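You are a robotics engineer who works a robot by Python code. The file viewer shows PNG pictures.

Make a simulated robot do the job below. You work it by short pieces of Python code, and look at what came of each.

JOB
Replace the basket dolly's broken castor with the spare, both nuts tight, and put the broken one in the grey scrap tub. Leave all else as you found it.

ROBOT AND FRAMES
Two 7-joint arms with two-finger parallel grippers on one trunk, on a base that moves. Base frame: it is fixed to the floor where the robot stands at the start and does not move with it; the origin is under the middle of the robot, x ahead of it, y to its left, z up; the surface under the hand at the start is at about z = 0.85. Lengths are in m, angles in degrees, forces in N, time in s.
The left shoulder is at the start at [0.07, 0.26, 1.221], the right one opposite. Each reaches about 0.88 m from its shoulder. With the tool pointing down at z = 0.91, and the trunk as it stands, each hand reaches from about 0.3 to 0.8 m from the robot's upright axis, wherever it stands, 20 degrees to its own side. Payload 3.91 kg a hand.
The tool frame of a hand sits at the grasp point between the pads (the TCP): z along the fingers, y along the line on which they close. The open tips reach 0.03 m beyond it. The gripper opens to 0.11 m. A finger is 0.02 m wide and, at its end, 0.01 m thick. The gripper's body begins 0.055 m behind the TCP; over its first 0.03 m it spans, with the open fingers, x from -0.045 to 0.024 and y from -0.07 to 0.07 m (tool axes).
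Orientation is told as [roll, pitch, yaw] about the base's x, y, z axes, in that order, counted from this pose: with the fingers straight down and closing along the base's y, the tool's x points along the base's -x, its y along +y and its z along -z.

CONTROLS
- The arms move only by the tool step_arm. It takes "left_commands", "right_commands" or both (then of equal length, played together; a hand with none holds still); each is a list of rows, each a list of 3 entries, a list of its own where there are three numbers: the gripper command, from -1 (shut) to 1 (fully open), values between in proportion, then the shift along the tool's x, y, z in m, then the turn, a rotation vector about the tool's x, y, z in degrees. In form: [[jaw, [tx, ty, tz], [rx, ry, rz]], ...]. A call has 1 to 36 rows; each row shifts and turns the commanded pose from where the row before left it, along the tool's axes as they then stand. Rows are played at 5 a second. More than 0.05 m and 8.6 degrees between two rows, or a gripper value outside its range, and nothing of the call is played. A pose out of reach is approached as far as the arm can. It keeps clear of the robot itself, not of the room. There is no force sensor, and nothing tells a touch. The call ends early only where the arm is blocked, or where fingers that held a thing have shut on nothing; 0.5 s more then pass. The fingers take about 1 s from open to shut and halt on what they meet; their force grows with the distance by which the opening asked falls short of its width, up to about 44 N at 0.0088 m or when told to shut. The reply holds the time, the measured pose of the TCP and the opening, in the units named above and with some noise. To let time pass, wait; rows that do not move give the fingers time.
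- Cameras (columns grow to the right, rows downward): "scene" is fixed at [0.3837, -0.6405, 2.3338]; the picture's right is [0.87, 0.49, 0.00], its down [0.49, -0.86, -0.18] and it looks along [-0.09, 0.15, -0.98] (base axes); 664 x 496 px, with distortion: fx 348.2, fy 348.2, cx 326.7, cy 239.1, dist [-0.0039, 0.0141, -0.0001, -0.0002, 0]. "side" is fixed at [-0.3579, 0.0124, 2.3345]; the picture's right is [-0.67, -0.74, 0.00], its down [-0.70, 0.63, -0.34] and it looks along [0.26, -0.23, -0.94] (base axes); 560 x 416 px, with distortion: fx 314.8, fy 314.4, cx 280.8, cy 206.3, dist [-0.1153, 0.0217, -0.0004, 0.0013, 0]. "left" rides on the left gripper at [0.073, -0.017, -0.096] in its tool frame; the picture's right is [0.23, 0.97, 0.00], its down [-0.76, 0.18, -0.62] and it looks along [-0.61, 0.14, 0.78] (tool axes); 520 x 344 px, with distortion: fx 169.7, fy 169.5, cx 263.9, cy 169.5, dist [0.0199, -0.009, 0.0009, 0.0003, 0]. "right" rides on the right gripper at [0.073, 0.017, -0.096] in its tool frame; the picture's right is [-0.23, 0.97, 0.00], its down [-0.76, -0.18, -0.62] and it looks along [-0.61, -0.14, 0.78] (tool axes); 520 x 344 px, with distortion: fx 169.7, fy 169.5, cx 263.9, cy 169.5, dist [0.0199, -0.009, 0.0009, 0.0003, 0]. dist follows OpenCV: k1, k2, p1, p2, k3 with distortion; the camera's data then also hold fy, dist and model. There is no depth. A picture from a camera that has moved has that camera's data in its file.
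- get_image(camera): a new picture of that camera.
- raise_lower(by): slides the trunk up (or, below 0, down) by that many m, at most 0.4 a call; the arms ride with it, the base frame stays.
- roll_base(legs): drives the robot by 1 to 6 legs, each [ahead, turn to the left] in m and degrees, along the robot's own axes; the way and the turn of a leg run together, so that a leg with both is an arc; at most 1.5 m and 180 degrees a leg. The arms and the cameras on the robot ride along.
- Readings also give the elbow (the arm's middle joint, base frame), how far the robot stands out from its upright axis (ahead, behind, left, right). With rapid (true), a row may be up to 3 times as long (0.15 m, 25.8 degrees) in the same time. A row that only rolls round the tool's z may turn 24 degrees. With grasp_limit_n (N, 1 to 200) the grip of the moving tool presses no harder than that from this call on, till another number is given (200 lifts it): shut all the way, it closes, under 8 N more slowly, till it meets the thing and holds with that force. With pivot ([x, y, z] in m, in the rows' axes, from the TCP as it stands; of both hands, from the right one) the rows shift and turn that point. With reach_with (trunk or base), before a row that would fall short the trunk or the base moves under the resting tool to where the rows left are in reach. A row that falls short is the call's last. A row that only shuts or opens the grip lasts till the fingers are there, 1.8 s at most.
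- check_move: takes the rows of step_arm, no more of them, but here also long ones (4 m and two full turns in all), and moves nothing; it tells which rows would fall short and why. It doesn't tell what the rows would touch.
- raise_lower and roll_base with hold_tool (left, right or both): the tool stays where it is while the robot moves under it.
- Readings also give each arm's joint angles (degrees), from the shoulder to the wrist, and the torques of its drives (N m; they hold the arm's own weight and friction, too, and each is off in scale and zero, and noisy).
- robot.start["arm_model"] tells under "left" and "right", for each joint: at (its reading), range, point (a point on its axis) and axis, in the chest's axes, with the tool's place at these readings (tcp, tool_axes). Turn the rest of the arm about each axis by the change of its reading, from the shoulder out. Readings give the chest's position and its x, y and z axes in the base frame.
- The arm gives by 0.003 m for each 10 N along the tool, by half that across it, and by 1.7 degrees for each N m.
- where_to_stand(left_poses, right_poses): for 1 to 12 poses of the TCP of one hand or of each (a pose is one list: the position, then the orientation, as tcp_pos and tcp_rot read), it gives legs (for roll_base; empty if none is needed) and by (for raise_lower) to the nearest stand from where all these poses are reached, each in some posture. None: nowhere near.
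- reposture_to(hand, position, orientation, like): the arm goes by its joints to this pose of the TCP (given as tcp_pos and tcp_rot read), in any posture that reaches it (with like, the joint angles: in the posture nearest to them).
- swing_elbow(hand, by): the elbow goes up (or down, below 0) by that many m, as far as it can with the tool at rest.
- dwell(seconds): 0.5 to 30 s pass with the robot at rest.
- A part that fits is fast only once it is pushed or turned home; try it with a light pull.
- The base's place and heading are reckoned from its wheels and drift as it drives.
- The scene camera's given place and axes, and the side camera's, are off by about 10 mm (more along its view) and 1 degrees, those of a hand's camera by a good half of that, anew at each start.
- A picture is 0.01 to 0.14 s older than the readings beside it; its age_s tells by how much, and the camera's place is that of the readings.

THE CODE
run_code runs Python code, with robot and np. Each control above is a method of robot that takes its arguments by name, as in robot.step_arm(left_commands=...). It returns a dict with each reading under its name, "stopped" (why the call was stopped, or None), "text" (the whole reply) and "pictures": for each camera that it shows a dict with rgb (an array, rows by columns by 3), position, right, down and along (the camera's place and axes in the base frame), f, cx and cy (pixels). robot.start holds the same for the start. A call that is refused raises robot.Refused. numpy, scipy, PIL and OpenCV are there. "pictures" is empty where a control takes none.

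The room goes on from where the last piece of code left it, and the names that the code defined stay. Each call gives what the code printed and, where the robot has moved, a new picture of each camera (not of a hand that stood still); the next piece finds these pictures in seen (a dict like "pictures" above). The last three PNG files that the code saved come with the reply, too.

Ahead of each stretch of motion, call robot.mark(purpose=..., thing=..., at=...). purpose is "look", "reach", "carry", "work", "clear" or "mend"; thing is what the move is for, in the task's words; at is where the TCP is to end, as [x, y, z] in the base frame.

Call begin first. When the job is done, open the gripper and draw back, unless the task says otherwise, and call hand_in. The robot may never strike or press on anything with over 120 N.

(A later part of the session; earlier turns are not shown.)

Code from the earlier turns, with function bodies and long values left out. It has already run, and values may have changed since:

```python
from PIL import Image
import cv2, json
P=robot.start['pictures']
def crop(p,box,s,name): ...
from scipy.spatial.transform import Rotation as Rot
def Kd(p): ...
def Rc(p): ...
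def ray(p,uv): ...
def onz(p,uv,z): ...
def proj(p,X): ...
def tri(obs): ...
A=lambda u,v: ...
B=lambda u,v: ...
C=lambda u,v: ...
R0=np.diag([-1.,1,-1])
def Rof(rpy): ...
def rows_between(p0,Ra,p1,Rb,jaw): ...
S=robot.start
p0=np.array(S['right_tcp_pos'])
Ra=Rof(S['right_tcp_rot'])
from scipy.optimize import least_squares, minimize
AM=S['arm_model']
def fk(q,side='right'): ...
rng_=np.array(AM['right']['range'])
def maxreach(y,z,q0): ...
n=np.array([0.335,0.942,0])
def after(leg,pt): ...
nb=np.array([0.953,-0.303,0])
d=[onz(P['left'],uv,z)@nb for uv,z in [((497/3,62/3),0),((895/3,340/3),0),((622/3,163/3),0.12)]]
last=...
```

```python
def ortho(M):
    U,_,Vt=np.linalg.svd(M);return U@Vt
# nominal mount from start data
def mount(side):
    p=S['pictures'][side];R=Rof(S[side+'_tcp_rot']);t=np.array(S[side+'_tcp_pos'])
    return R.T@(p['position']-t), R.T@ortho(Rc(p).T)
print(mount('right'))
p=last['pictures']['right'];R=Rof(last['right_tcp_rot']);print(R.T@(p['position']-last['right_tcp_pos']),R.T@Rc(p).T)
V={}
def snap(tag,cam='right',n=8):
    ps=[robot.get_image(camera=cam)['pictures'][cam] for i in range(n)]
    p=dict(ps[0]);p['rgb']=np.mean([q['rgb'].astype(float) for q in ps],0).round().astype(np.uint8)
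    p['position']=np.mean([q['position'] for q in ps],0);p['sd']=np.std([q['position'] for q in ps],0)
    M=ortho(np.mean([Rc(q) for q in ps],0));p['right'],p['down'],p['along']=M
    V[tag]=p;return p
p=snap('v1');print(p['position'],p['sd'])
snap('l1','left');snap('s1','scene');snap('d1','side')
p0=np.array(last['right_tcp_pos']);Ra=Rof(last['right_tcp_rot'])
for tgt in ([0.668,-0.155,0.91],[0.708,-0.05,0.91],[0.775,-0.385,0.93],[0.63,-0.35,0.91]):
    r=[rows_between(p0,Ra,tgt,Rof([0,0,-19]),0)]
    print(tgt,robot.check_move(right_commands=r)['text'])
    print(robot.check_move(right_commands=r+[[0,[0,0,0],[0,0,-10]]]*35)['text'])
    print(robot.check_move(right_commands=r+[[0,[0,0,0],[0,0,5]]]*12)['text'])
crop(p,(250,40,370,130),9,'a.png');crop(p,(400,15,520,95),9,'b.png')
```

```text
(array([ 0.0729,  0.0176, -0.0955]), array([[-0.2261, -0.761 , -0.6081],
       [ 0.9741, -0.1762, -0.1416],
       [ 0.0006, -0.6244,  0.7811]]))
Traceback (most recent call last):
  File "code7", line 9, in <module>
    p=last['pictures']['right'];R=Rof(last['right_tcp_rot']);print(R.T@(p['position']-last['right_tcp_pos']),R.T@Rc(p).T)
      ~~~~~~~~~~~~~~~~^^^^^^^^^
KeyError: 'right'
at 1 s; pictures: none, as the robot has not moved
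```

```python
V={}
def snap(tag,cam='right',n=8):
    ps=[robot.get_image(camera=cam)['pictures'][cam] for i in range(n)]
    p=dict(ps[0]);p['rgb']=np.mean([q['rgb'].astype(float) for q in ps],0).round().astype(np.uint8)
    p['position']=np.mean([q['position'] for q in ps],0);p['sd']=np.std([q['position'] for q in ps],0)
    M=ortho(np.mean([Rc(q) for q in ps],0));p['right'],p['down'],p['along']=M
    V[tag]=p;return p
p=snap('v1');print(p['position'],p['sd'])
R=Rof(last['right_tcp_rot']);print(R.T@(p['position']-last['right_tcp_pos']),R.T@Rc(p).T)
snap('l1','left');snap('s1','scene');snap('d1','side')
p0=np.array(last['right_tcp_pos']);Ra=Rof(last['right_tcp_rot'])
for tgt in ([0.668,-0.155,0.91],[0.708,-0.05,0.91],[0.775,-0.385,0.93],[0.63,-0.35,0.91]):
    r=[rows_between(p0,Ra,tgt,Rof([0,0,-19]),0)]
    print(tgt,robot.check_move(right_commands=r)['text'])
    print(robot.check_move(right_commands=r+[[0,[0,0,0],[0,0,-10]]]*35)['text'])
    print(robot.check_move(right_commands=r+[[0,[0,0,0],[0,0,5]]]*12)['text'])
crop(p,(250,40,370,130),9,'a.png');crop(p,(400,15,520,95),9,'b.png')
```

```text
[ 0.5403 -0.3994  1.2196] [0. 0. 0.]
[ 0.0732  0.016  -0.0948] [[-0.2267 -0.76   -0.6092]
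 [ 0.974  -0.1784 -0.1398]
 [-0.0025 -0.625   0.7806]]
[0.668, -0.155, 0.91] every row is in reach
every row is in reach
right hand would fall short: row 2, 3, 4, 5, 6, 7, 8, 9, 10, 11, 12, 13 (row 2: joint 5, 7 at its end (1 is at the shoulder); short by 0.001 m and 4.0 degrees; another posture of the arm reaches the last pose; with reach_with the robot looks for a place from which the rows are in reach)
[0.708, -0.05, 0.91] every row is in reach
every row is in reach
right hand would fall short: row 5, 6, 7, 8, 9, 10, 11, 12, 13 (row 5: joint 5, 7 at its end (1 is at the shoulder); short by 0.002 m and 7.0 degrees; another posture of the arm reaches the last pose; with reach_with the robot looks for a place from which the rows are in reach)
[0.775, -0.385, 0.93] every row is in reach
right hand would fall short: row 34, 35, 36 (row 34: joint 3, 7 at its end (1 is at the shoulder); short by 0.001 m and 5.0 degrees; another posture of the arm reaches the last pose; with reach_with the robot looks for a place from which the rows are in reach)
every row is in reach
[0.63, -0.35, 0.91] every row is in reach
right hand would fall short: row 36 (row 36: joint 3, 7 at its end (1 is at the shoulder); short by 0.002 m and 3.0 degrees; another posture of the arm reaches the last pose; with reach_with the robot looks for a place from which the rows are in reach)
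right hand would fall short: row 5, 6, 7, 8, 9, 10, 11, 12, 13 (row 5: joint 5, 7 at its end (1 is at the shoulder); short by 0.002 m and 6.0 degrees; another posture of the arm reaches the last pose; with reach_with the robot looks for a place from which the rows are in reach)
at 1 s; pictures: scene, side, a.png, b.png
```

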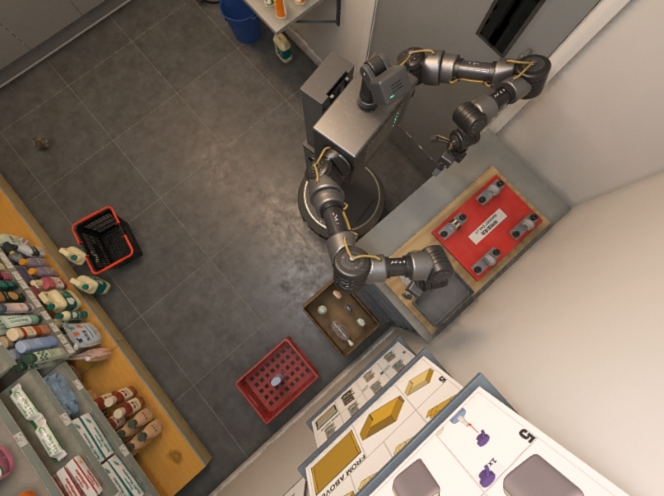

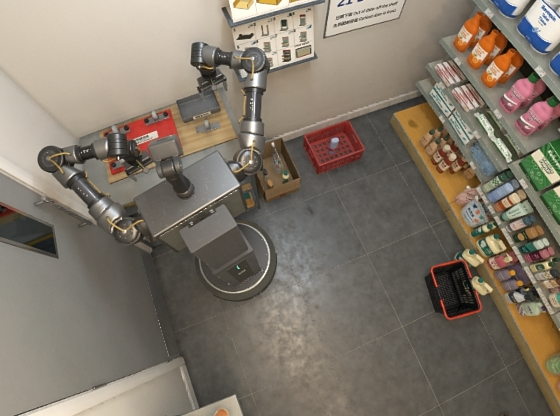

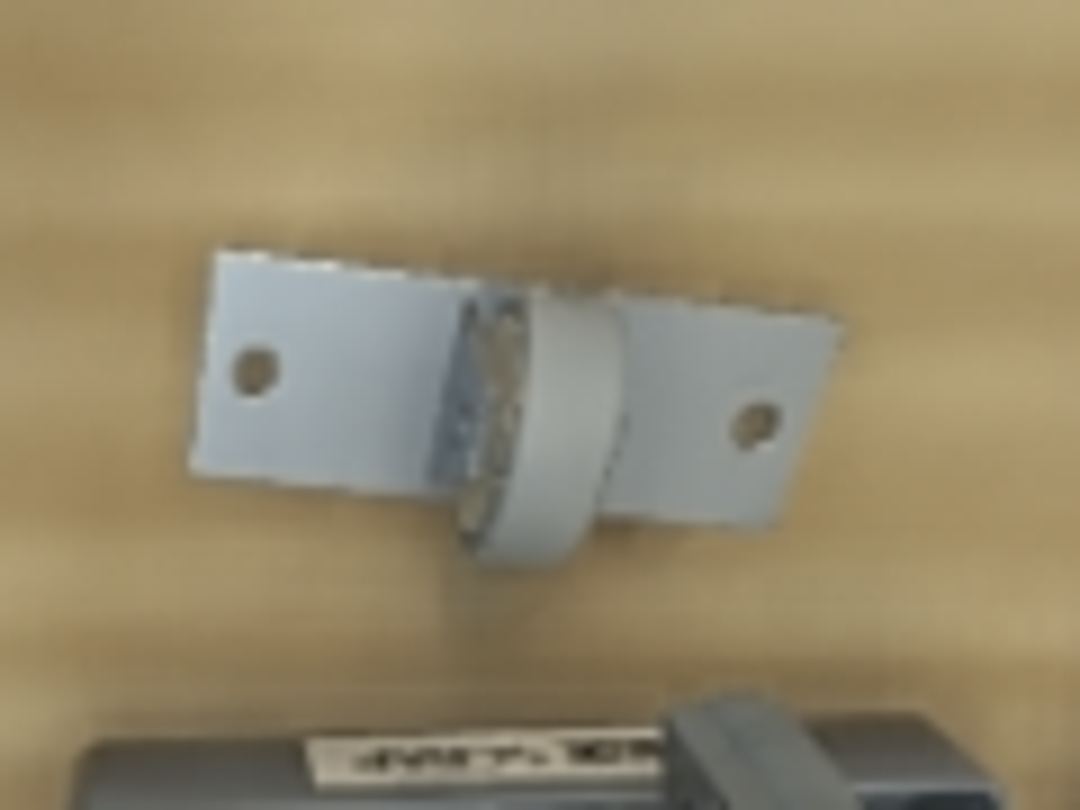

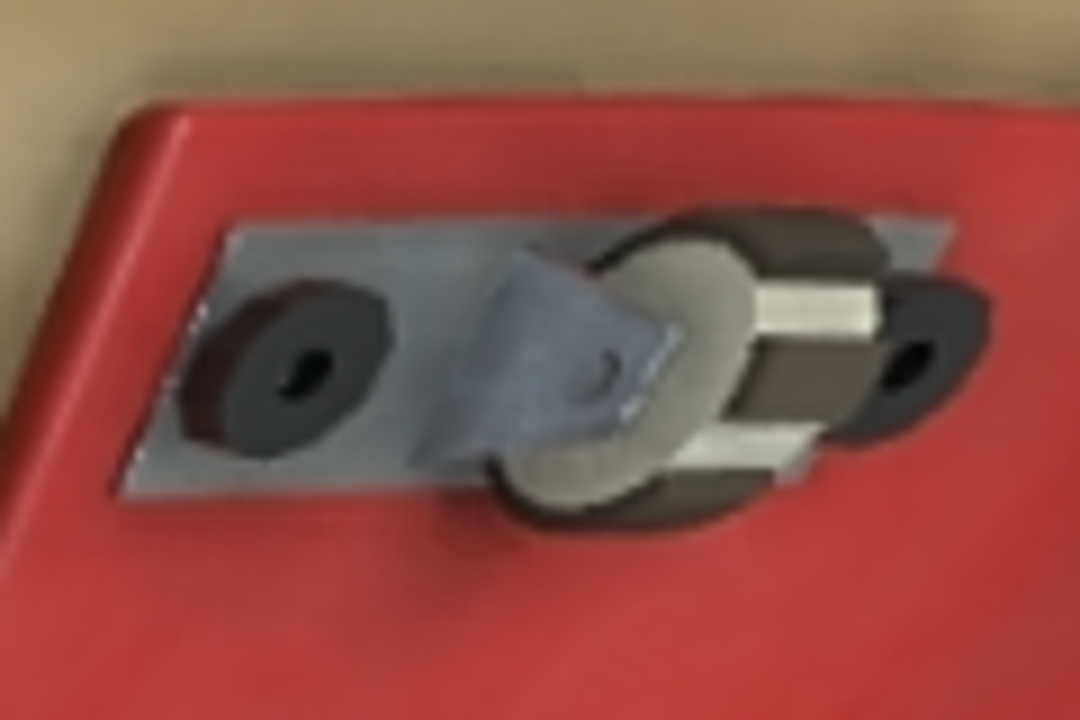

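```python
CM=np.array([0.073,0.017,-0.096])
RM=ortho(np.array([[-0.2261,-0.761,-0.6081],[0.9741,-0.1762,-0.1416],[0.0,-0.6244,0.7811]]))
def tcp_from_cam(p):
    R=Rc(p).T@RM.T;return p['position']-R@CM,R
def rpy(R): return Rot.from_matrix(R@R0.T).as_euler('xyz',degrees=True)
def tcp_fk(r):
    t,R,_=fk(r['right_joint angles']);Cx=np.array(r['chest axes']).T
    return np.array(r['chest position'])+Cx@t,Cx@R
cmd={'p':np.array([0.610,-0.4272,1.124]),'yaw':-8.9,'w':0.11}
jaw=lambda w:float(np.clip(w/0.055-1,-1,1))
HIST=[]
def mkrows(seq):
    rows=[];p=cmd['p'];y=cmd['yaw']
    for q,yy,w in seq:
        rows.append([jaw(w),(Rof([0,0,y]).T@(np.array(q)-p)).tolist(),[0,0,float(-(yy-y))]]);p=np.array(q,float);y=yy
    return rows
def play(seq,quiet=False,**kw):
    global last
    r=robot.step_arm(right_commands=mkrows(seq),**kw);last=r
    cmd.update(p=np.array(seq[-1][0],float),yaw=seq[-1][1],w=seq[-1][2]);HIST.append((dict(cmd),{k:v for k,v in r.items() if k!='pictures'}))
    f,Rf=tcp_fk(r)
    print('cmd',cmd['p'],round(cmd['yaw'],1),'| read-cmd mm',((r['right_tcp_pos']-cmd['p'])*1e3).round(1),'fk-cmd',((f-cmd['p'])*1e3).round(1),'rot',r['right_tcp_rot'],'open',r['right_opening'],'t',r['clock'])
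    print('    q',r['right_joint angles'],'tq',r['right_joint torques'],'STOP' if r['stopped'] else '',r['stopped'] or '')
    if r['stopped'] or 'short' in r['text']: print(r['text'])
    return r
def path(pts,yaw=None,w=None,step=0.035,nmin=1,ease=True,wfrac=1.0):
    pts=[cmd['p']]+[np.array(q,float) for q in pts];yaw=cmd['yaw'] if yaw is None else yaw;w=cmd['w'] if w is None else w
    pts=np.array(pts);s=np.r_[0,np.cumsum(np.linalg.norm(np.diff(pts,axis=0),axis=1))];L=s[-1]
    k=1.3 if ease else 1
    n=max(nmin,int(np.ceil(k*L/step)),int(np.ceil(k*abs(yaw-cmd['yaw'])/8.4)))
    u=np.arange(1,n+1)/n
    if ease: u=0.4*u+0.6*(3*u**2-2*u**3)
    return [(np.array([np.interp(a*L,s,pts[:,j]) for j in range(3)]) if L>0 else pts[-1],cmd['yaw']+a*(yaw-cmd['yaw']),cmd['w']+min(1,a/wfrac)*(w-cmd['w'])) for a in u]
def look(tag):
    p=snap(tag,n=4);t,R=tcp_from_cam(p);p['cmd']=dict(cmd);p['rd']=HIST[-1][1]
    print('   cam-tcp - cmd mm',((t-cmd['p'])*1e3).round(1),rpy(R).round(2));return p
a=robot.get_image(camera='right')['pictures']['right']['rgb'].astype(float);b=robot.get_image(camera='right')['pictures']['right']['rgb'].astype(float);print('img diff',np.abs(a-b).mean())
print(tcp_from_cam(V['v1'])[0],rpy(tcp_from_cam(V['v1'])[1]),tcp_fk(last)[0])
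robot.mark(purpose='reach',thing="right nut of the broken castor",at=[0.668,-0.155,0.912])
play(path([[0.635,-0.32,1.03]],yaw=-14,w=0.08,step=0.045));look('v2')
play(path([[0.66,-0.19,0.995]],yaw=-19,w=0.05,step=0.045));look('v3')
crop(V['v2'],(130,0,520,200),3.5,'a.png');crop(V['v3'],(100,0,490,200),3.5,'b.png')
```

```text
img diff 2.7812090041741206
[ 0.6099 -0.4275  1.1237] [ 0.0456 -0.0791 -8.9341] [ 0.6107 -0.4278  1.1228]
cmd [ 0.635 -0.32   1.03 ] -14.0 | read-cmd mm [ 2.2 -1.3  0.2] fk-cmd [ 1.7 -1.   0.5] rot [-0.3, 0.0, -14.2] open 0.0802 t 2.9
    q [115.7, 27.0, -118.9, 100.2, -70.0, 19.4, 166.0] tq [22.81, -1.57, 6.46, -2.17, 0.04, -0.04, 0.02]  
   cam-tcp - cmd mm [ 1.2  0.5 -2.3] [ -0.27   0.15 -14.29]
cmd [ 0.66  -0.19   0.995] -19.0 | read-cmd mm [ -3.5 -36.3   9.2] fk-cmd [ -4.7 -34.6   8.7] rot [-0.2, 0.0, -17.6] open 0.0558 t 4.1
    q [101.4, 16.8, -99.7, 91.2, -83.6, 10.8, 172.6] tq [24.37, 0.31, 6.6, -1.13, 0.05, -0.1, 0.1]  
clock: 4.1
left_tcp_pos: [0.5186, 0.0548, 1.0725]
left_tcp_rot: [0.0, 0.0, -8.9]
left_opening: 0.11
left_joint angles: [109.9, 19.5, -86.3, 134.9, -83.7, 20.5, -152.8]
left_joint torques: [15.75, 1.58, 5.45, -2.77, 0.02, 0.22, 0.02]
left_elbow: [0.6031, 0.2782, 1.3472]
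right_tcp_pos: [0.6565, -0.2263, 1.0042]
right_tcp_rot: [-0.2, 0.0, -17.6]
right_opening: 0.0558
right_joint angles: [101.4, 16.8, -99.7, 91.2, -83.6, 10.8, 172.6]
right_joint torques: [24.37, 0.31, 6.6, -1.13, 0.05, -0.1, 0.1]
right_elbow: [0.5147, -0.4135, 1.2904]
right hand out of reach, approached as far as the arm can: row 3 (row 3: joint 5, 7 at its end (1 is at the shoulder); short by 0.01 m and 1.0 degrees)
right joints allow a turn about the tool's z of: [0.0, -360.0]
trunk travel left (down, up): [-0.731, 0.209]
robot x, y, heading: [0.1362, -0.0043, -8.9]
stands out: [0.593, 0.284, 0.426, 0.408]
chest position: [0.137, -0.0085, 1.2218]
chest axes: [[0.9879, -0.1552, 0.0001], [0.1552, 0.9879, 0.0], [-0.0001, 0.0001, 1.0]]
   cam-tcp - cmd mm [ -3.1 -35.4   8.5] [ -0.17   0.05 -17.6 ]
at 4 s; pictures: scene, right, side, a.png, b.png
```

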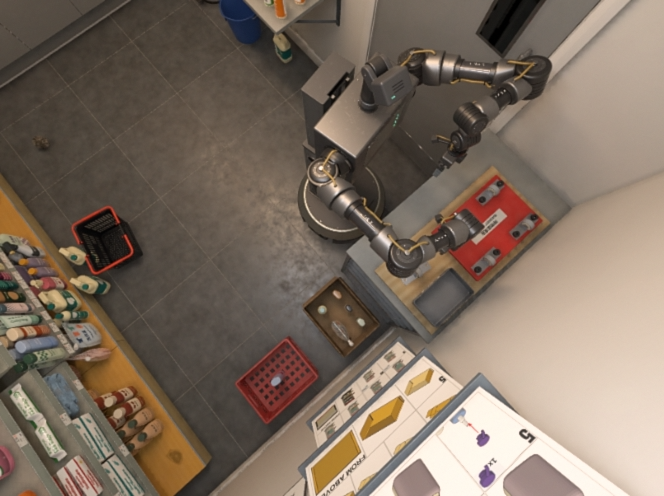

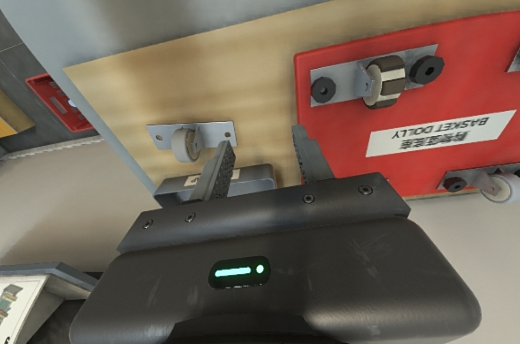

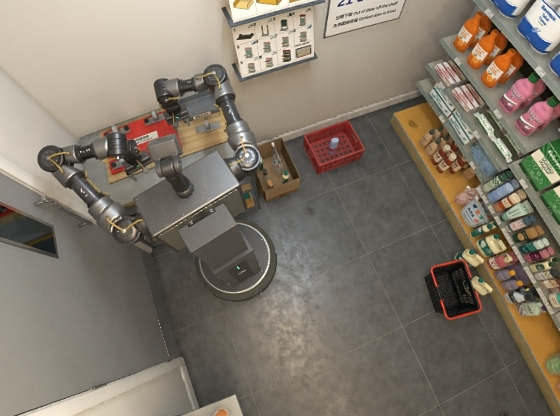

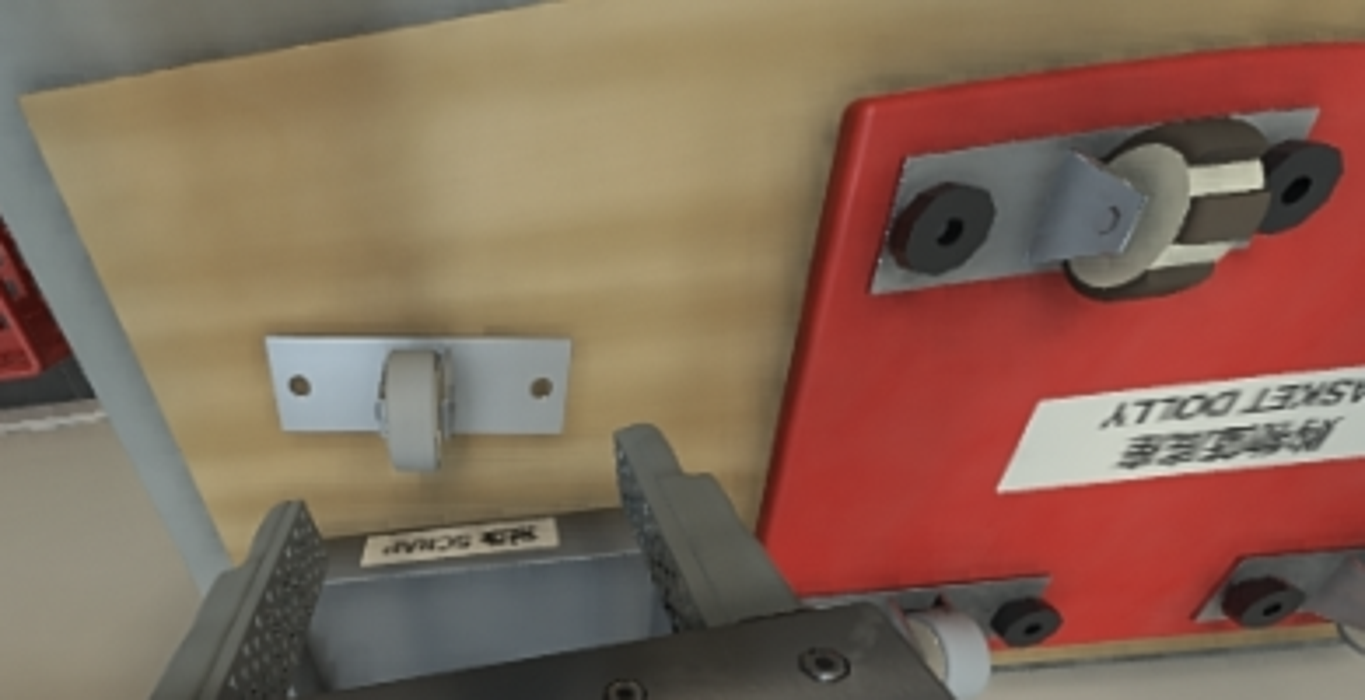

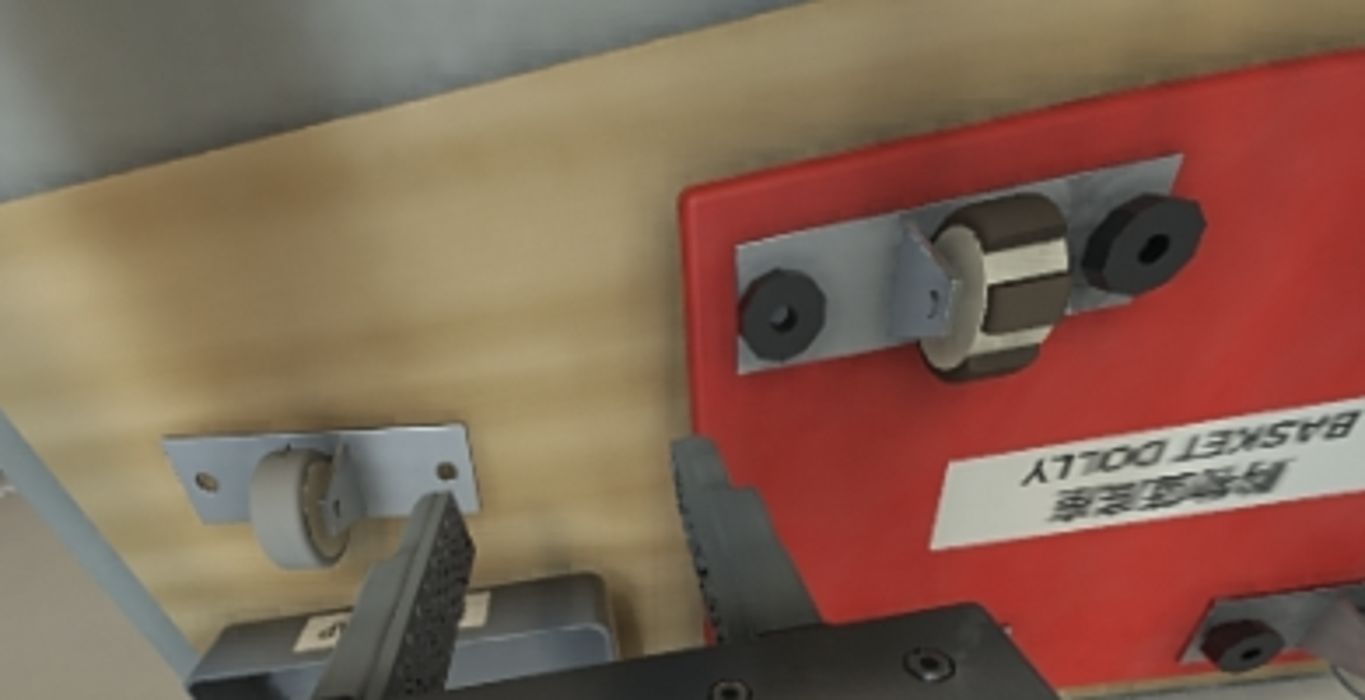

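```python
from PIL import ImageDraw
def tile(items,s,name,gain=1.0):
    ims=[]
    for p,box in items:
        a=np.clip(p['rgb'].astype(float)*gain,0,255).astype(np.uint8)
        im=Image.fromarray(a).crop(box);ims.append(im.resize((im.width*s,im.height*s),Image.BICUBIC))
    W=ims[0].width;H=ims[0].height;nc=min(len(ims),3 if len(ims)!=4 else 2);nr=-(-len(ims)//nc)
    out=Image.new('RGB',(W*nc,H*nr))
    for i,im in enumerate(ims): out.paste(im,(W*(i%nc),H*(i//nc)))
    out.save(name)
tile([(V['v1'],(175,138,215,178)),(V['v2'],(190,135,230,175)),(V['v3'],(203,132,243,172)),(V['v1'],(315,110,355,150)),(V['v2'],(298,113,338,153)),(V['v3'],(283,116,323,156))],12,'a.png',1.4)
tile([(V['v3'],(303,70,343,110)),(V['v3'],(407,50,447,90)),(V['v2'],(380,45,420,85)),(V['v2'],(480,33,520,73))],14,'b.png',2.2)
pt=dict(V['v1']);pt['position']=CM;pt['right'],pt['down'],pt['along']=RM.T
for w in (0.11,0.0802,0.0558):
    print(w,proj(pt,[[.01,-w/2,.03],[-.01,-w/2,.03],[.01,w/2,.03],[-.01,w/2,.03]]).round(1).tolist())
```

```text
0.11 [[199.2, 148.7], [209.0, 166.5], [330.4, 121.0], [330.1, 143.2]]
0.0802 [[215.4, 145.3], [224.1, 163.6], [310.8, 125.2], [312.1, 146.7]]
0.0558 [[228.9, 142.5], [236.6, 161.2], [295.2, 128.5], [297.8, 149.4]]
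at 4 s; pictures: a.png, b.png
```

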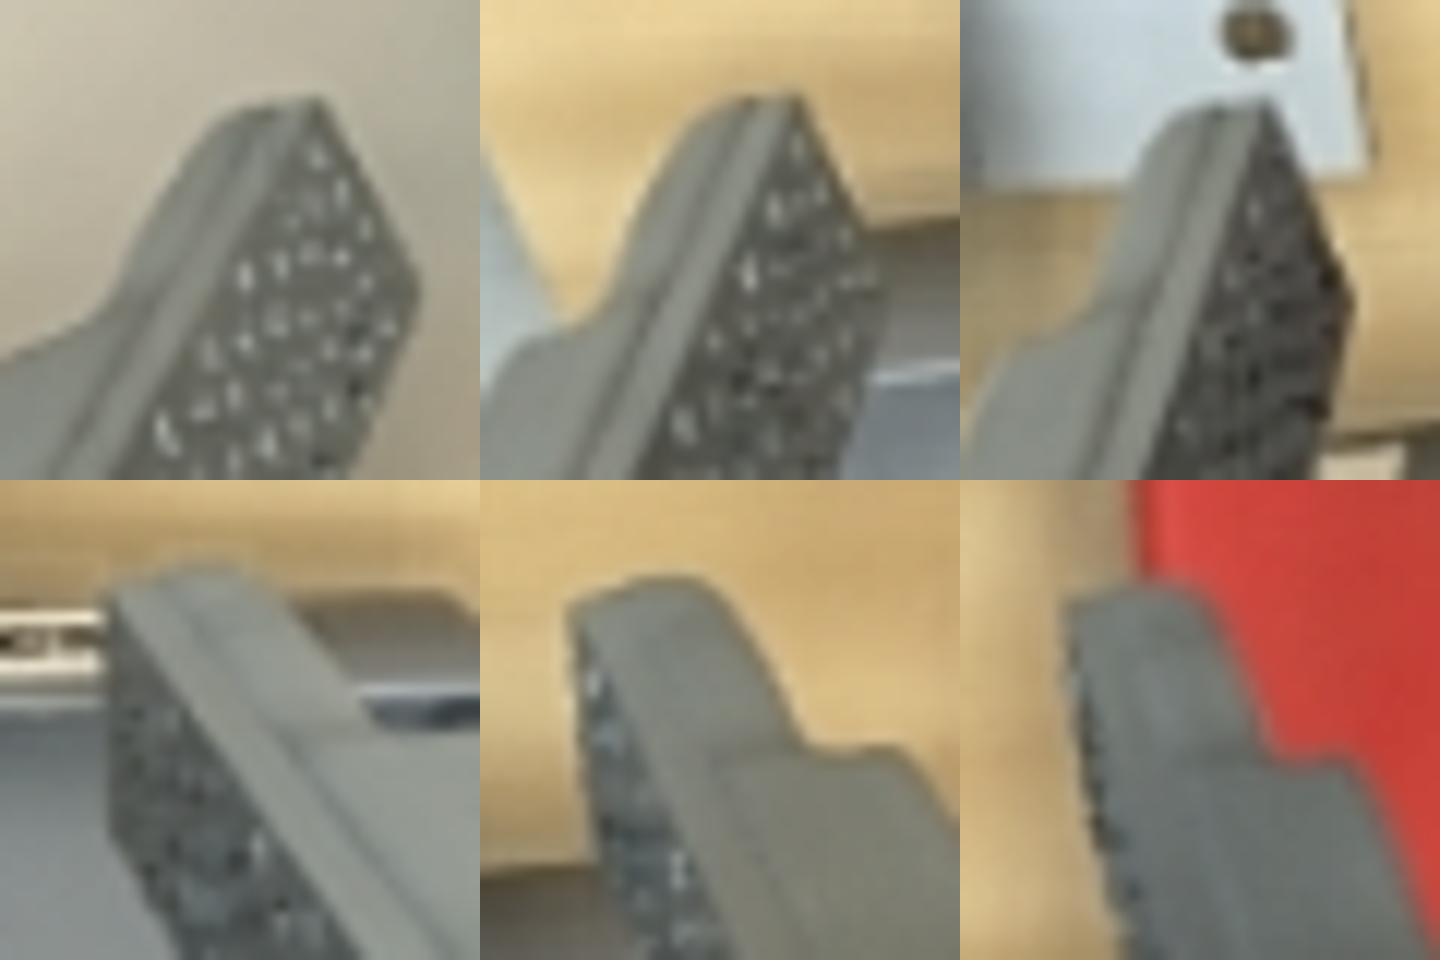

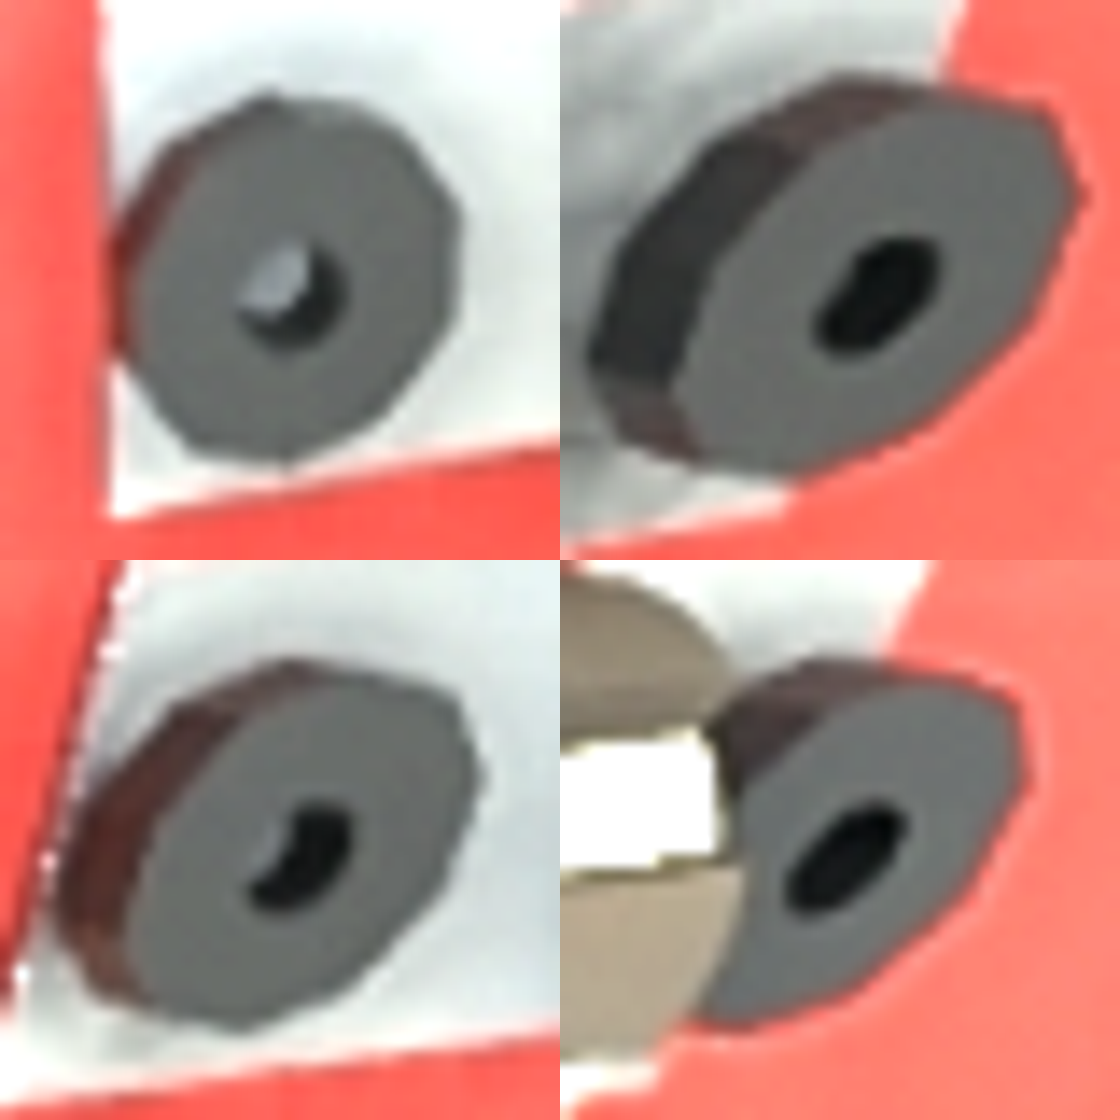

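```python
def px(o,s,uv): return (o[0]+uv[0]/s-.5,o[1]+uv[1]/s-.5)
OBS=[]
def add(v,o,s,d,sig=0.4):
    for k,uv in d.items(): OBS.append((v,k,px(o,s,uv),sig))
add('v1',(250,40),9,dict(sNR=(216,251),sNL=(845,321),sFL=(775,528),sFR=(190,471),shR=(255,371),shL=(756,425)))
add('v1',(400,15),9,dict(bNR=(230,226),bNL=(957,217),bFR=(114,497),nR=(306,375),nL=(908,364)))
add('v2',(130,0),3.5,dict(sNR=(265,337),sNL=(572,340),sFL=(562,434),sFR=(282,431),shR=(299,385),shL=(541,387),bNR=(905,158),bNL=(1320,108),bFR=(870,295),lNR=(1039,400),lFR=(997,493)))
add('v3',(100,0),3.5,dict(sNR=(162,438),sNL=(465,424),sFL=(481,512),sFR=(203,524),shR=(206,482),shL=(447,470),bNR=(737,246),bNL=(1184,154),bFR=(738,374),lNR=(948,463),lFR=(930,550)))
add('v3',(303,70),14,dict(nR=(293,295)),.25);add('v3',(407,50),14,dict(nL=(877-560,295)),.25)
add('v2',(380,45),14,dict(nR=(298,858-560)),.25);add('v2',(480,33),14,dict(nL=(846-560,858-560)),.25)
FING=[(0.11,-1,1,(201.25,145.5)),(0.11,-1,-1,(209.6,161.25)),(0.11,1,1,(323.2,118.8)),(0.11,1,-1,(323.5,139.1)),
(0.080,-1,1,(216.2,142.2)),(0.080,-1,-1,(223.5,158.5)),(0.080,1,1,(304.7,122.8)),(0.080,1,-1,(306.7,143.3)),
(0.0562,-1,1,(228.2,139.6)),(0.0562,-1,-1,(235.3,156.3)),(0.0562,1,1,(290.8,125.5))]
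def pose_est(tag):
    p=V[tag];t,R=tcp_from_cam(p);ts=[t];Rs=[R]
    if 'rd' in p:
        r=p['rd'];f,Rf=tcp_fk(r);ts+=[np.array(r['right_tcp_pos']),f];Rs+=[Rof(r['right_tcp_rot']),Rf]
    return np.mean(ts,0),ortho(np.mean(Rs,0))
POSE={'v1':(np.array([0.6102,-0.4273,1.1238]),Rof([0,0,-8.92]))}
for v in('v2','v3'):POSE[v]=pose_est(v)
def camof(t,R,m):
    p=dict(V['v1']);p['position']=t+R@(CM+m[:3]);p['right'],p['down'],p['along']=(R@Rot.from_rotvec(m[3:6]).as_matrix()@RM).T;return p
names=dict(bx=.688,by=-.103,bz=.88,ba=-19,sx=.64,sy=-.35,sz=.86,sa=-28,L=.138,W=.048,D=.11,nh=.014,lx=.76,ly=-.08,lz=.877,l2x=.81,l2y=-.1,fw=.009)
def model(g):
    M={}
    for c in 'bs':
        a=np.radians(g[c+'a']);ex=np.array([np.cos(a),np.sin(a),0]);ey=np.array([-ex[1],ex[0],0]);o=np.array([g[c+'x'],g[c+'y'],g[c+'z']])
        for k,(i,j) in dict(NR=(-1,-1),NL=(-1,1),FR=(1,-1),FL=(1,1)).items(): M[c+k]=o+ex*i*g['W']/2+ey*j*g['L']/2
        M[c+'hR']=o-ey*g['D']/2;M[c+'hL']=o+ey*g['D']/2
    M['nR']=M['bhR']+[0,0,g['nh']];M['nL']=M['bhL']+[0,0,g['nh']]
    M['lNR']=np.array([g['lx'],g['ly'],g['lz']]);M['lFR']=np.array([g['l2x'],g['l2y'],g['lz']])
    return M
def BA():
    global G,MNT,PV,M
    vs=list(POSE);ks=list(names)
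    def un(x):
        g=dict(zip(ks,x[6:6+len(ks)]));d=x[6+len(ks):].reshape(-1,6)
        return x[:6],g,d,{v:(POSE[v][0]+e[:3],Rot.from_rotvec(e[3:]).as_matrix()@POSE[v][1]) for v,e in zip(vs,d)}
    def res(x):
        m,g,d,pv=un(x);M=model(g);cs={v:camof(*pv[v],m) for v in vs};ct=camof(np.zeros(3),np.eye(3),m)
        r=[(proj(cs[v],M[k])[0]-uv)/s for v,k,uv,s in OBS]
        r+=[(proj(ct,[sx*g['fw'],sy*w/2,.03])[0]-uv)/.4 for w,sy,sx,uv in FING]
        return np.r_[np.ravel(r),m[:3]/.007,m[3:]/.012,(d/([.0005]*3+[.001]*3)).ravel()]
    s=least_squares(res,np.r_[np.zeros(6),[names[k] for k in ks],np.zeros(6*len(vs))],x_scale='jac',loss='soft_l1')
    MNT,G,d,PV=un(s.x);M=model(G);sd=np.sqrt(np.diag(np.linalg.pinv(s.jac.T@s.jac)))
    print('rms',np.sqrt(np.mean(s.fun**2)),'mount',MNT[:3]*1e3,np.degrees(MNT[3:]),'sd',sd[:3]*1e3,np.degrees(sd[3:6]))
    print({k:(round(float(G[k]),4),round(float(e),4)) for k,e in zip(ks,sd[6:])});print('nR',M['nR'],'nL',M['nL']);return s
s=BA()
def cam(tag):
    p=camof(*(PV[tag] if tag in PV else pose_est(tag)),MNT);p['rgb']=V[tag]['rgb'];return p
def rect(p,c,z,half=0.025,n=500,yaw=0,gain=1.5):
    # top view: up = +x (turned by yaw), left = +y
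    a=np.radians(yaw);ex=np.array([np.cos(a),np.sin(a),0]);ey=np.array([-ex[1],ex[0],0]);g=np.linspace(half,-half,n)
    X=np.array([c[0],c[1],z])+g[:,None,None]*ex+g[None,:,None]*ey
    uv=proj(p,X.reshape(-1,3)).reshape(n,n,2).astype(np.float32)
    return np.clip(cv2.remap(p['rgb'],uv[...,0],uv[...,1],cv2.INTER_CUBIC)*gain,0,255).astype(np.uint8)
Image.fromarray(np.vstack([np.hstack([rect(cam(v),M[k],M[k][2],gain=2.) for k in('nL','nR')]) for v in('v3','v2')])).save('a.png')
```

```text
rms 0.5985172235852511 mount [  1.2405   2.8986 -10.2732] [-0.0143  0.0661  0.1504] sd [0.8668 0.5719 0.5911] [0.1744 0.3339 0.1717]
{'bx': (0.691, 0.0011), 'by': (-0.0993, 0.0009), 'bz': (0.8793, 0.0019), 'ba': (-20.2028, 0.2018), 'sx': (0.6432, 0.0011), 'sy': (-0.3485, 0.0007), 'sz': (0.8615, 0.0014), 'sa': (-27.7545, 0.2301), 'L': (0.1354, 0.0006), 'W': (0.0431, 0.0003), 'D': (0.1116, 0.0006), 'nh': (0.0168, 0.0004), 'lx': (0.7689, 0.0019), 'ly': (-0.1078, 0.0013), 'lz': (0.8766, 0.0025), 'l2x': (0.8121, 0.0022), 'l2y': (-0.1228, 0.0013), 'fw': (0.0095, 0.0002)}
nR [ 0.6717 -0.1516  0.8961] nL [ 0.7102 -0.0469  0.8961]
at 4 s; pictures: a.png
```

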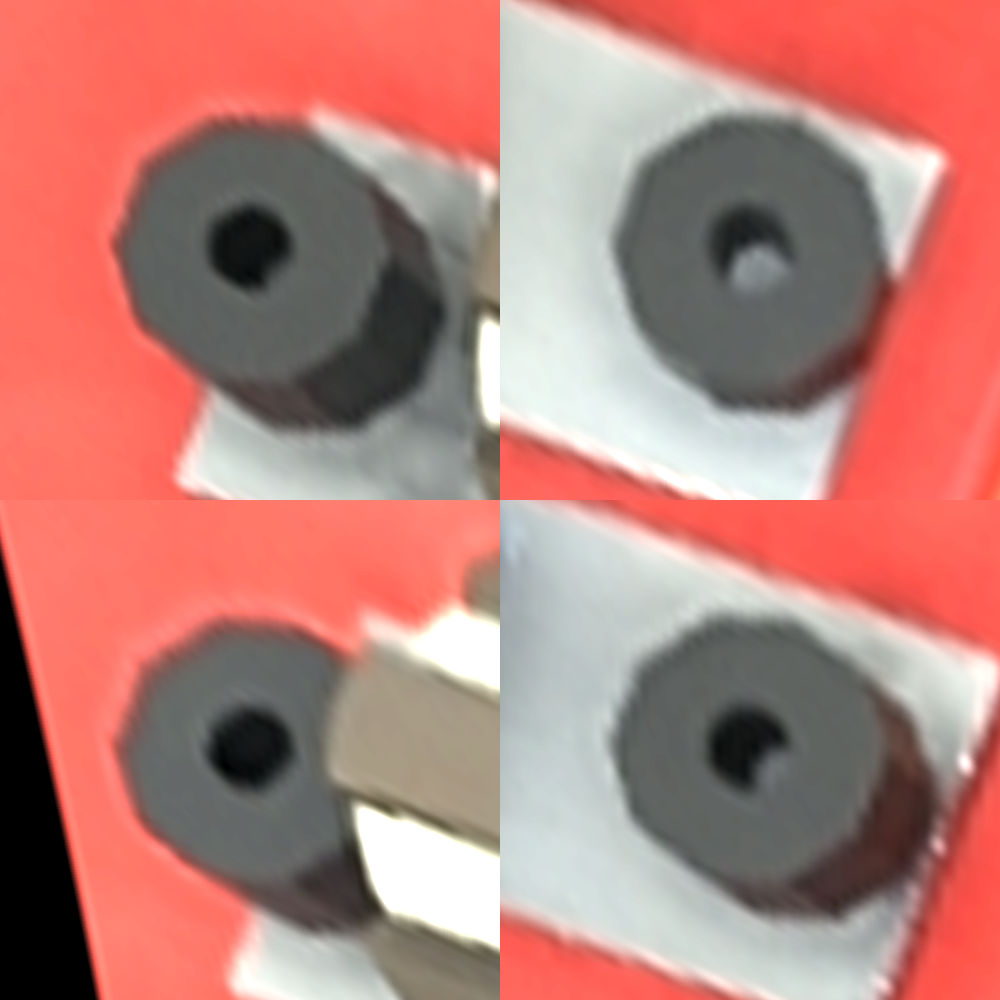

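```python
def planeview(p,o,eu,ev,ur,vr,s=10000,gain=1.3,grid=0.01):
    us=np.arange(ur[0],ur[1],1/s);vs=np.arange(vr[1],vr[0],-1/s)
    X=np.array(o)+us[None,:,None]*np.array(eu)+vs[:,None,None]*np.array(ev)
    uv=proj(p,X.reshape(-1,3)).reshape(len(vs),len(us),2).astype(np.float32)
    im=Image.fromarray(np.clip(cv2.remap(p['rgb'],uv[...,0],uv[...,1],cv2.INTER_CUBIC)*gain,0,255).astype(np.uint8));d=ImageDraw.Draw(im,'RGBA')
    for u in np.arange(np.ceil(ur[0]/grid),ur[1]/grid)*grid:
        x=(u-ur[0])*s;d.line([x,0,x,im.height],fill=(0,255,0,90));d.text((x+2,2),'%d'%round(u*1e3),fill=(0,0,255))
    for v in np.arange(np.ceil(vr[0]/grid),vr[1]/grid)*grid:
        y=(vr[1]-v)*s;d.line([0,y,im.width,y],fill=(0,255,0,90));d.text((2,y+2),'%d'%round(v*1e3),fill=(0,0,255))
    return im
def toolcam(tag):
    p=camof(np.zeros(3),np.eye(3),MNT);p['rgb']=V[tag]['rgb'];return p
def hcat(ims,name):
    out=Image.new('RGB',(sum(i.width for i in ims),max(i.height for i in ims)));x=0
    for i in ims: out.paste(i,(x,0));x+=i.width
    out.save(name)
def axes(a): a=np.radians(a);return np.array([np.cos(a),np.sin(a),0]),np.array([-np.sin(a),np.cos(a),0])
hcat([planeview(toolcam('v2'),[0.0095,0.04,0.03],[0,1,0],[0,0,-1],(-.01,.04),(-.01,.09)),planeview(toolcam('v2'),[0.0095,-0.04,0.03],[0,-1,0],[0,0,-1],(-.01,.04),(-.01,.09))],'a.png')
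ex,ey=axes(G['ba']);ob=np.array([G['bx'],G['by'],G['bz']])
hcat([planeview(cam(v),ob-ey*0.014,ex,[0,0,1],(-.035,.035),(-.01,.08),s=7000) for v in('v1','v2','v3')],'b.png')
ex,ey=axes(G['sa']);os_=np.array([G['sx'],G['sy'],G['sz']])
hcat([planeview(cam('v2'),os_+[0,0,h],-ey,ex,(-.035,.035),(-.045,.045),s=7000) for h in(0,0.035,0.06)],'c.png')
```

```text
at 4 s; pictures: a.png, b.png, c.png
```

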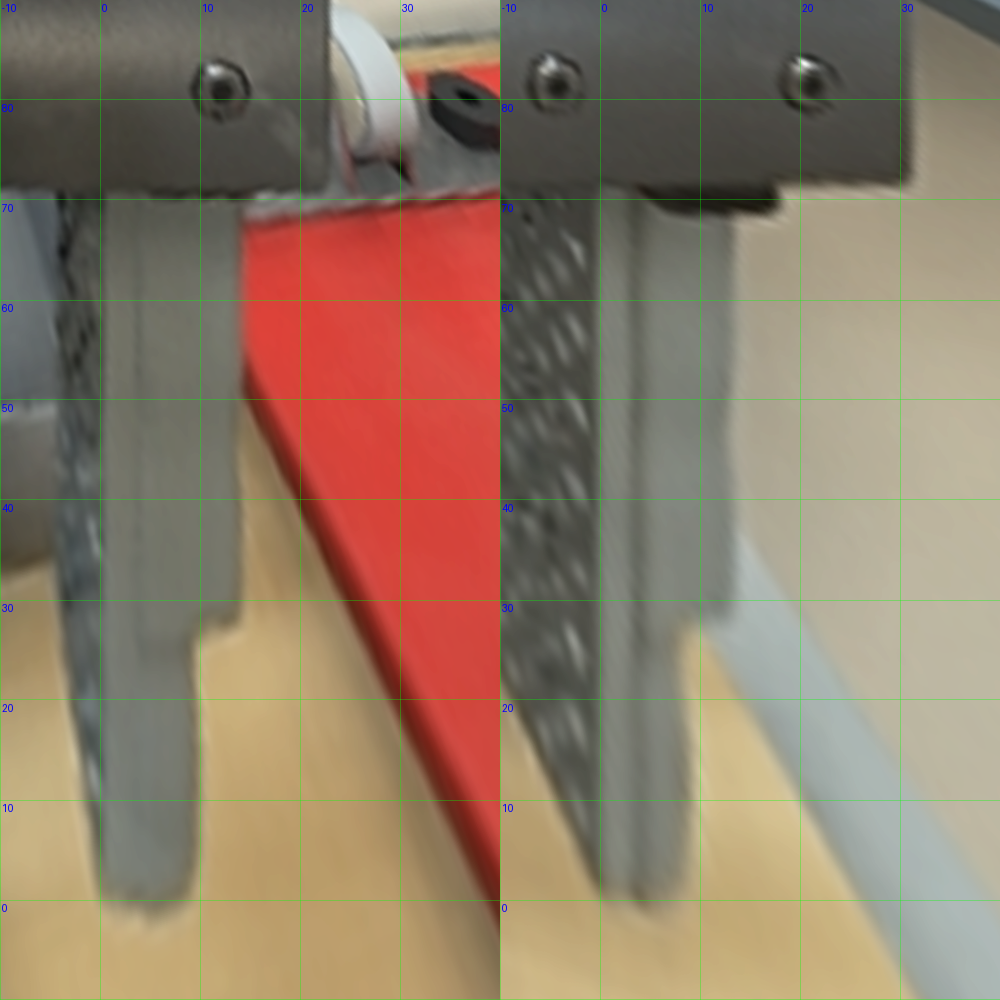

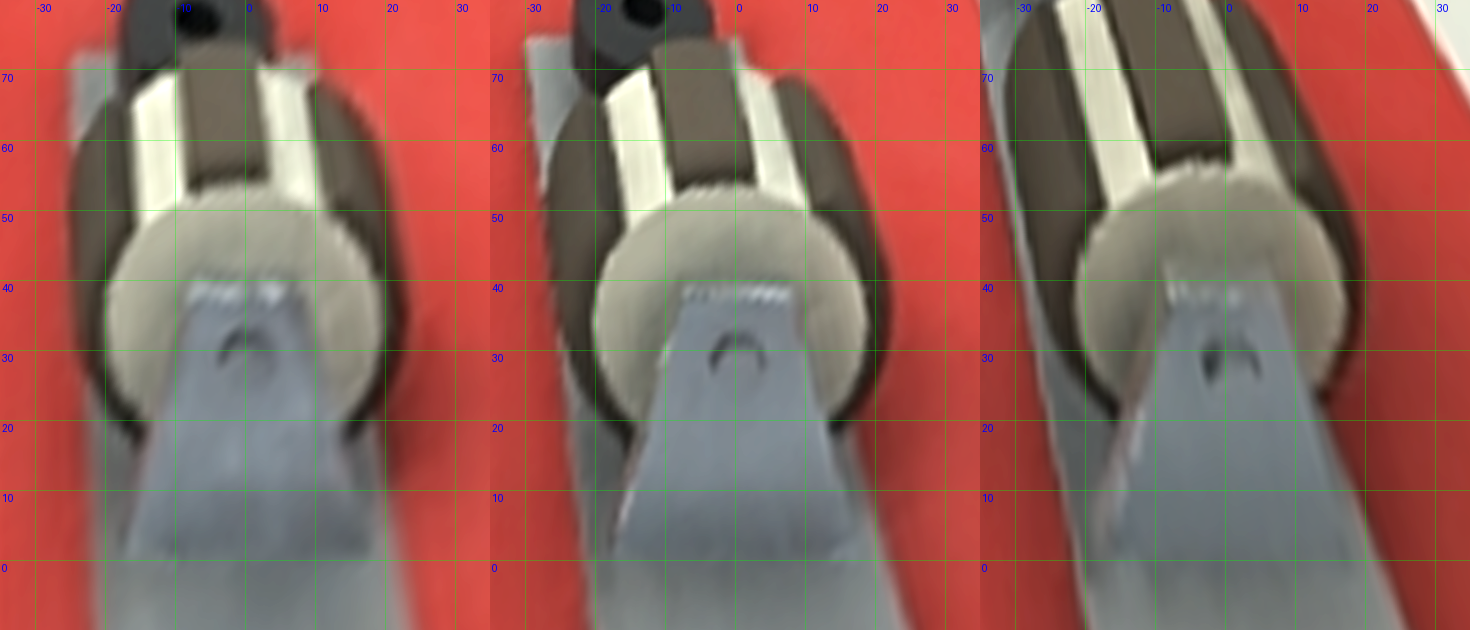

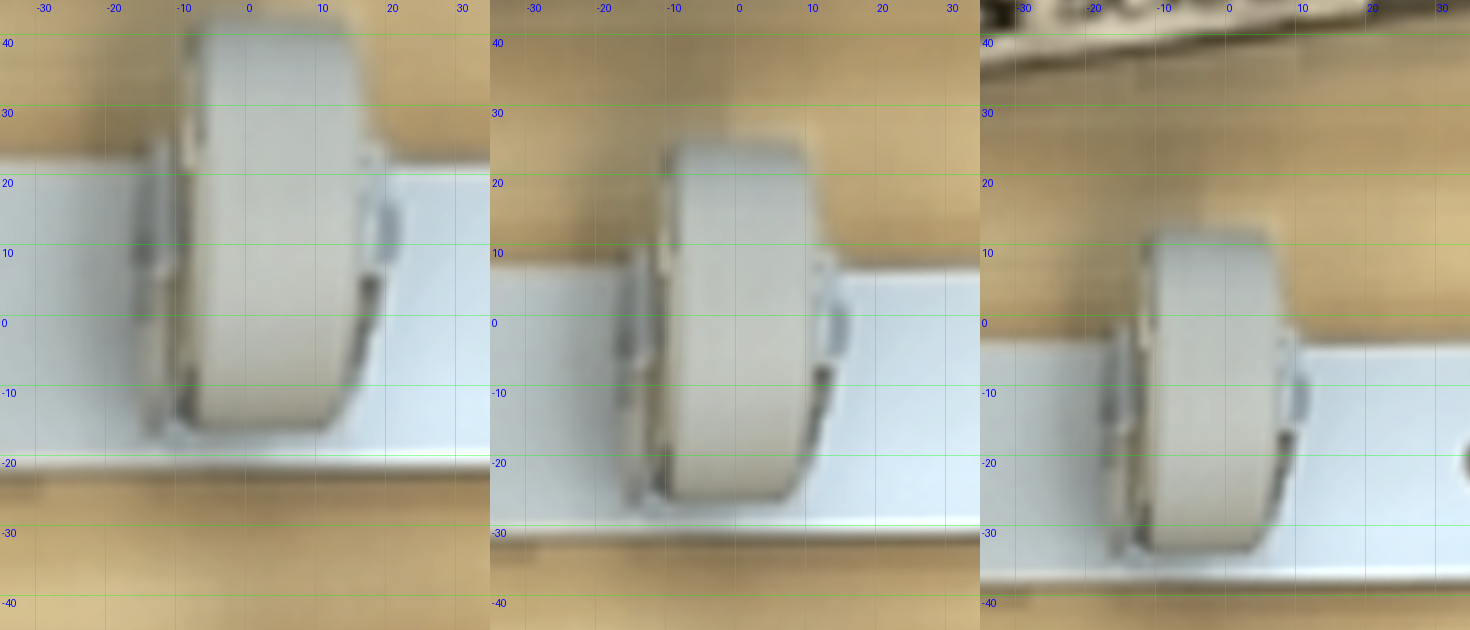

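```python
cmd.update(p=POSE['v3'][0].copy(),yaw=-17.6,w=0.056)
seq=path([[0.669,-0.163,0.957]],yaw=16,w=0.038)
print(robot.check_move(right_commands=mkrows(seq))['text'])
play(seq);look('v4')
p=cam('v4')
def overlay(p,box,s,name,pts,gain=1.3):
    im=Image.fromarray(np.clip(p['rgb']*gain,0,255).astype(np.uint8)).crop(box);im=im.resize((int(im.width*s),int(im.height*s)),Image.BICUBIC);d=ImageDraw.Draw(im)
    for X in pts:
        u,v=(proj(p,X)[0]-box[:2]+.5)*s;d.ellipse([u-2,v-2,u+2,v+2],fill=(0,255,0))
    im.save(name)
overlay(p,(0,0,520,220),3,'a.png',M.values())
```

```text
every row is in reach
cmd [ 0.669 -0.163  0.957] 16.0 | read-cmd mm [ 2.8 -0.2 -0.9] fk-cmd [ 3.4 -0.5 -0.6] rot [0.1, 0.3, 16.1] open 0.0369 t 6.1
    q [103.1, 5.7, -113.6, 85.4, -68.7, 14.9, 144.8] tq [24.68, 0.32, 6.08, -2.16, -0.11, 0.03, 0.08]  
   cam-tcp - cmd mm [ 1.2  0.3 -1.1] [ 0.06  0.32 16.06]
at 6 s; pictures: scene, right, side, a.png
```

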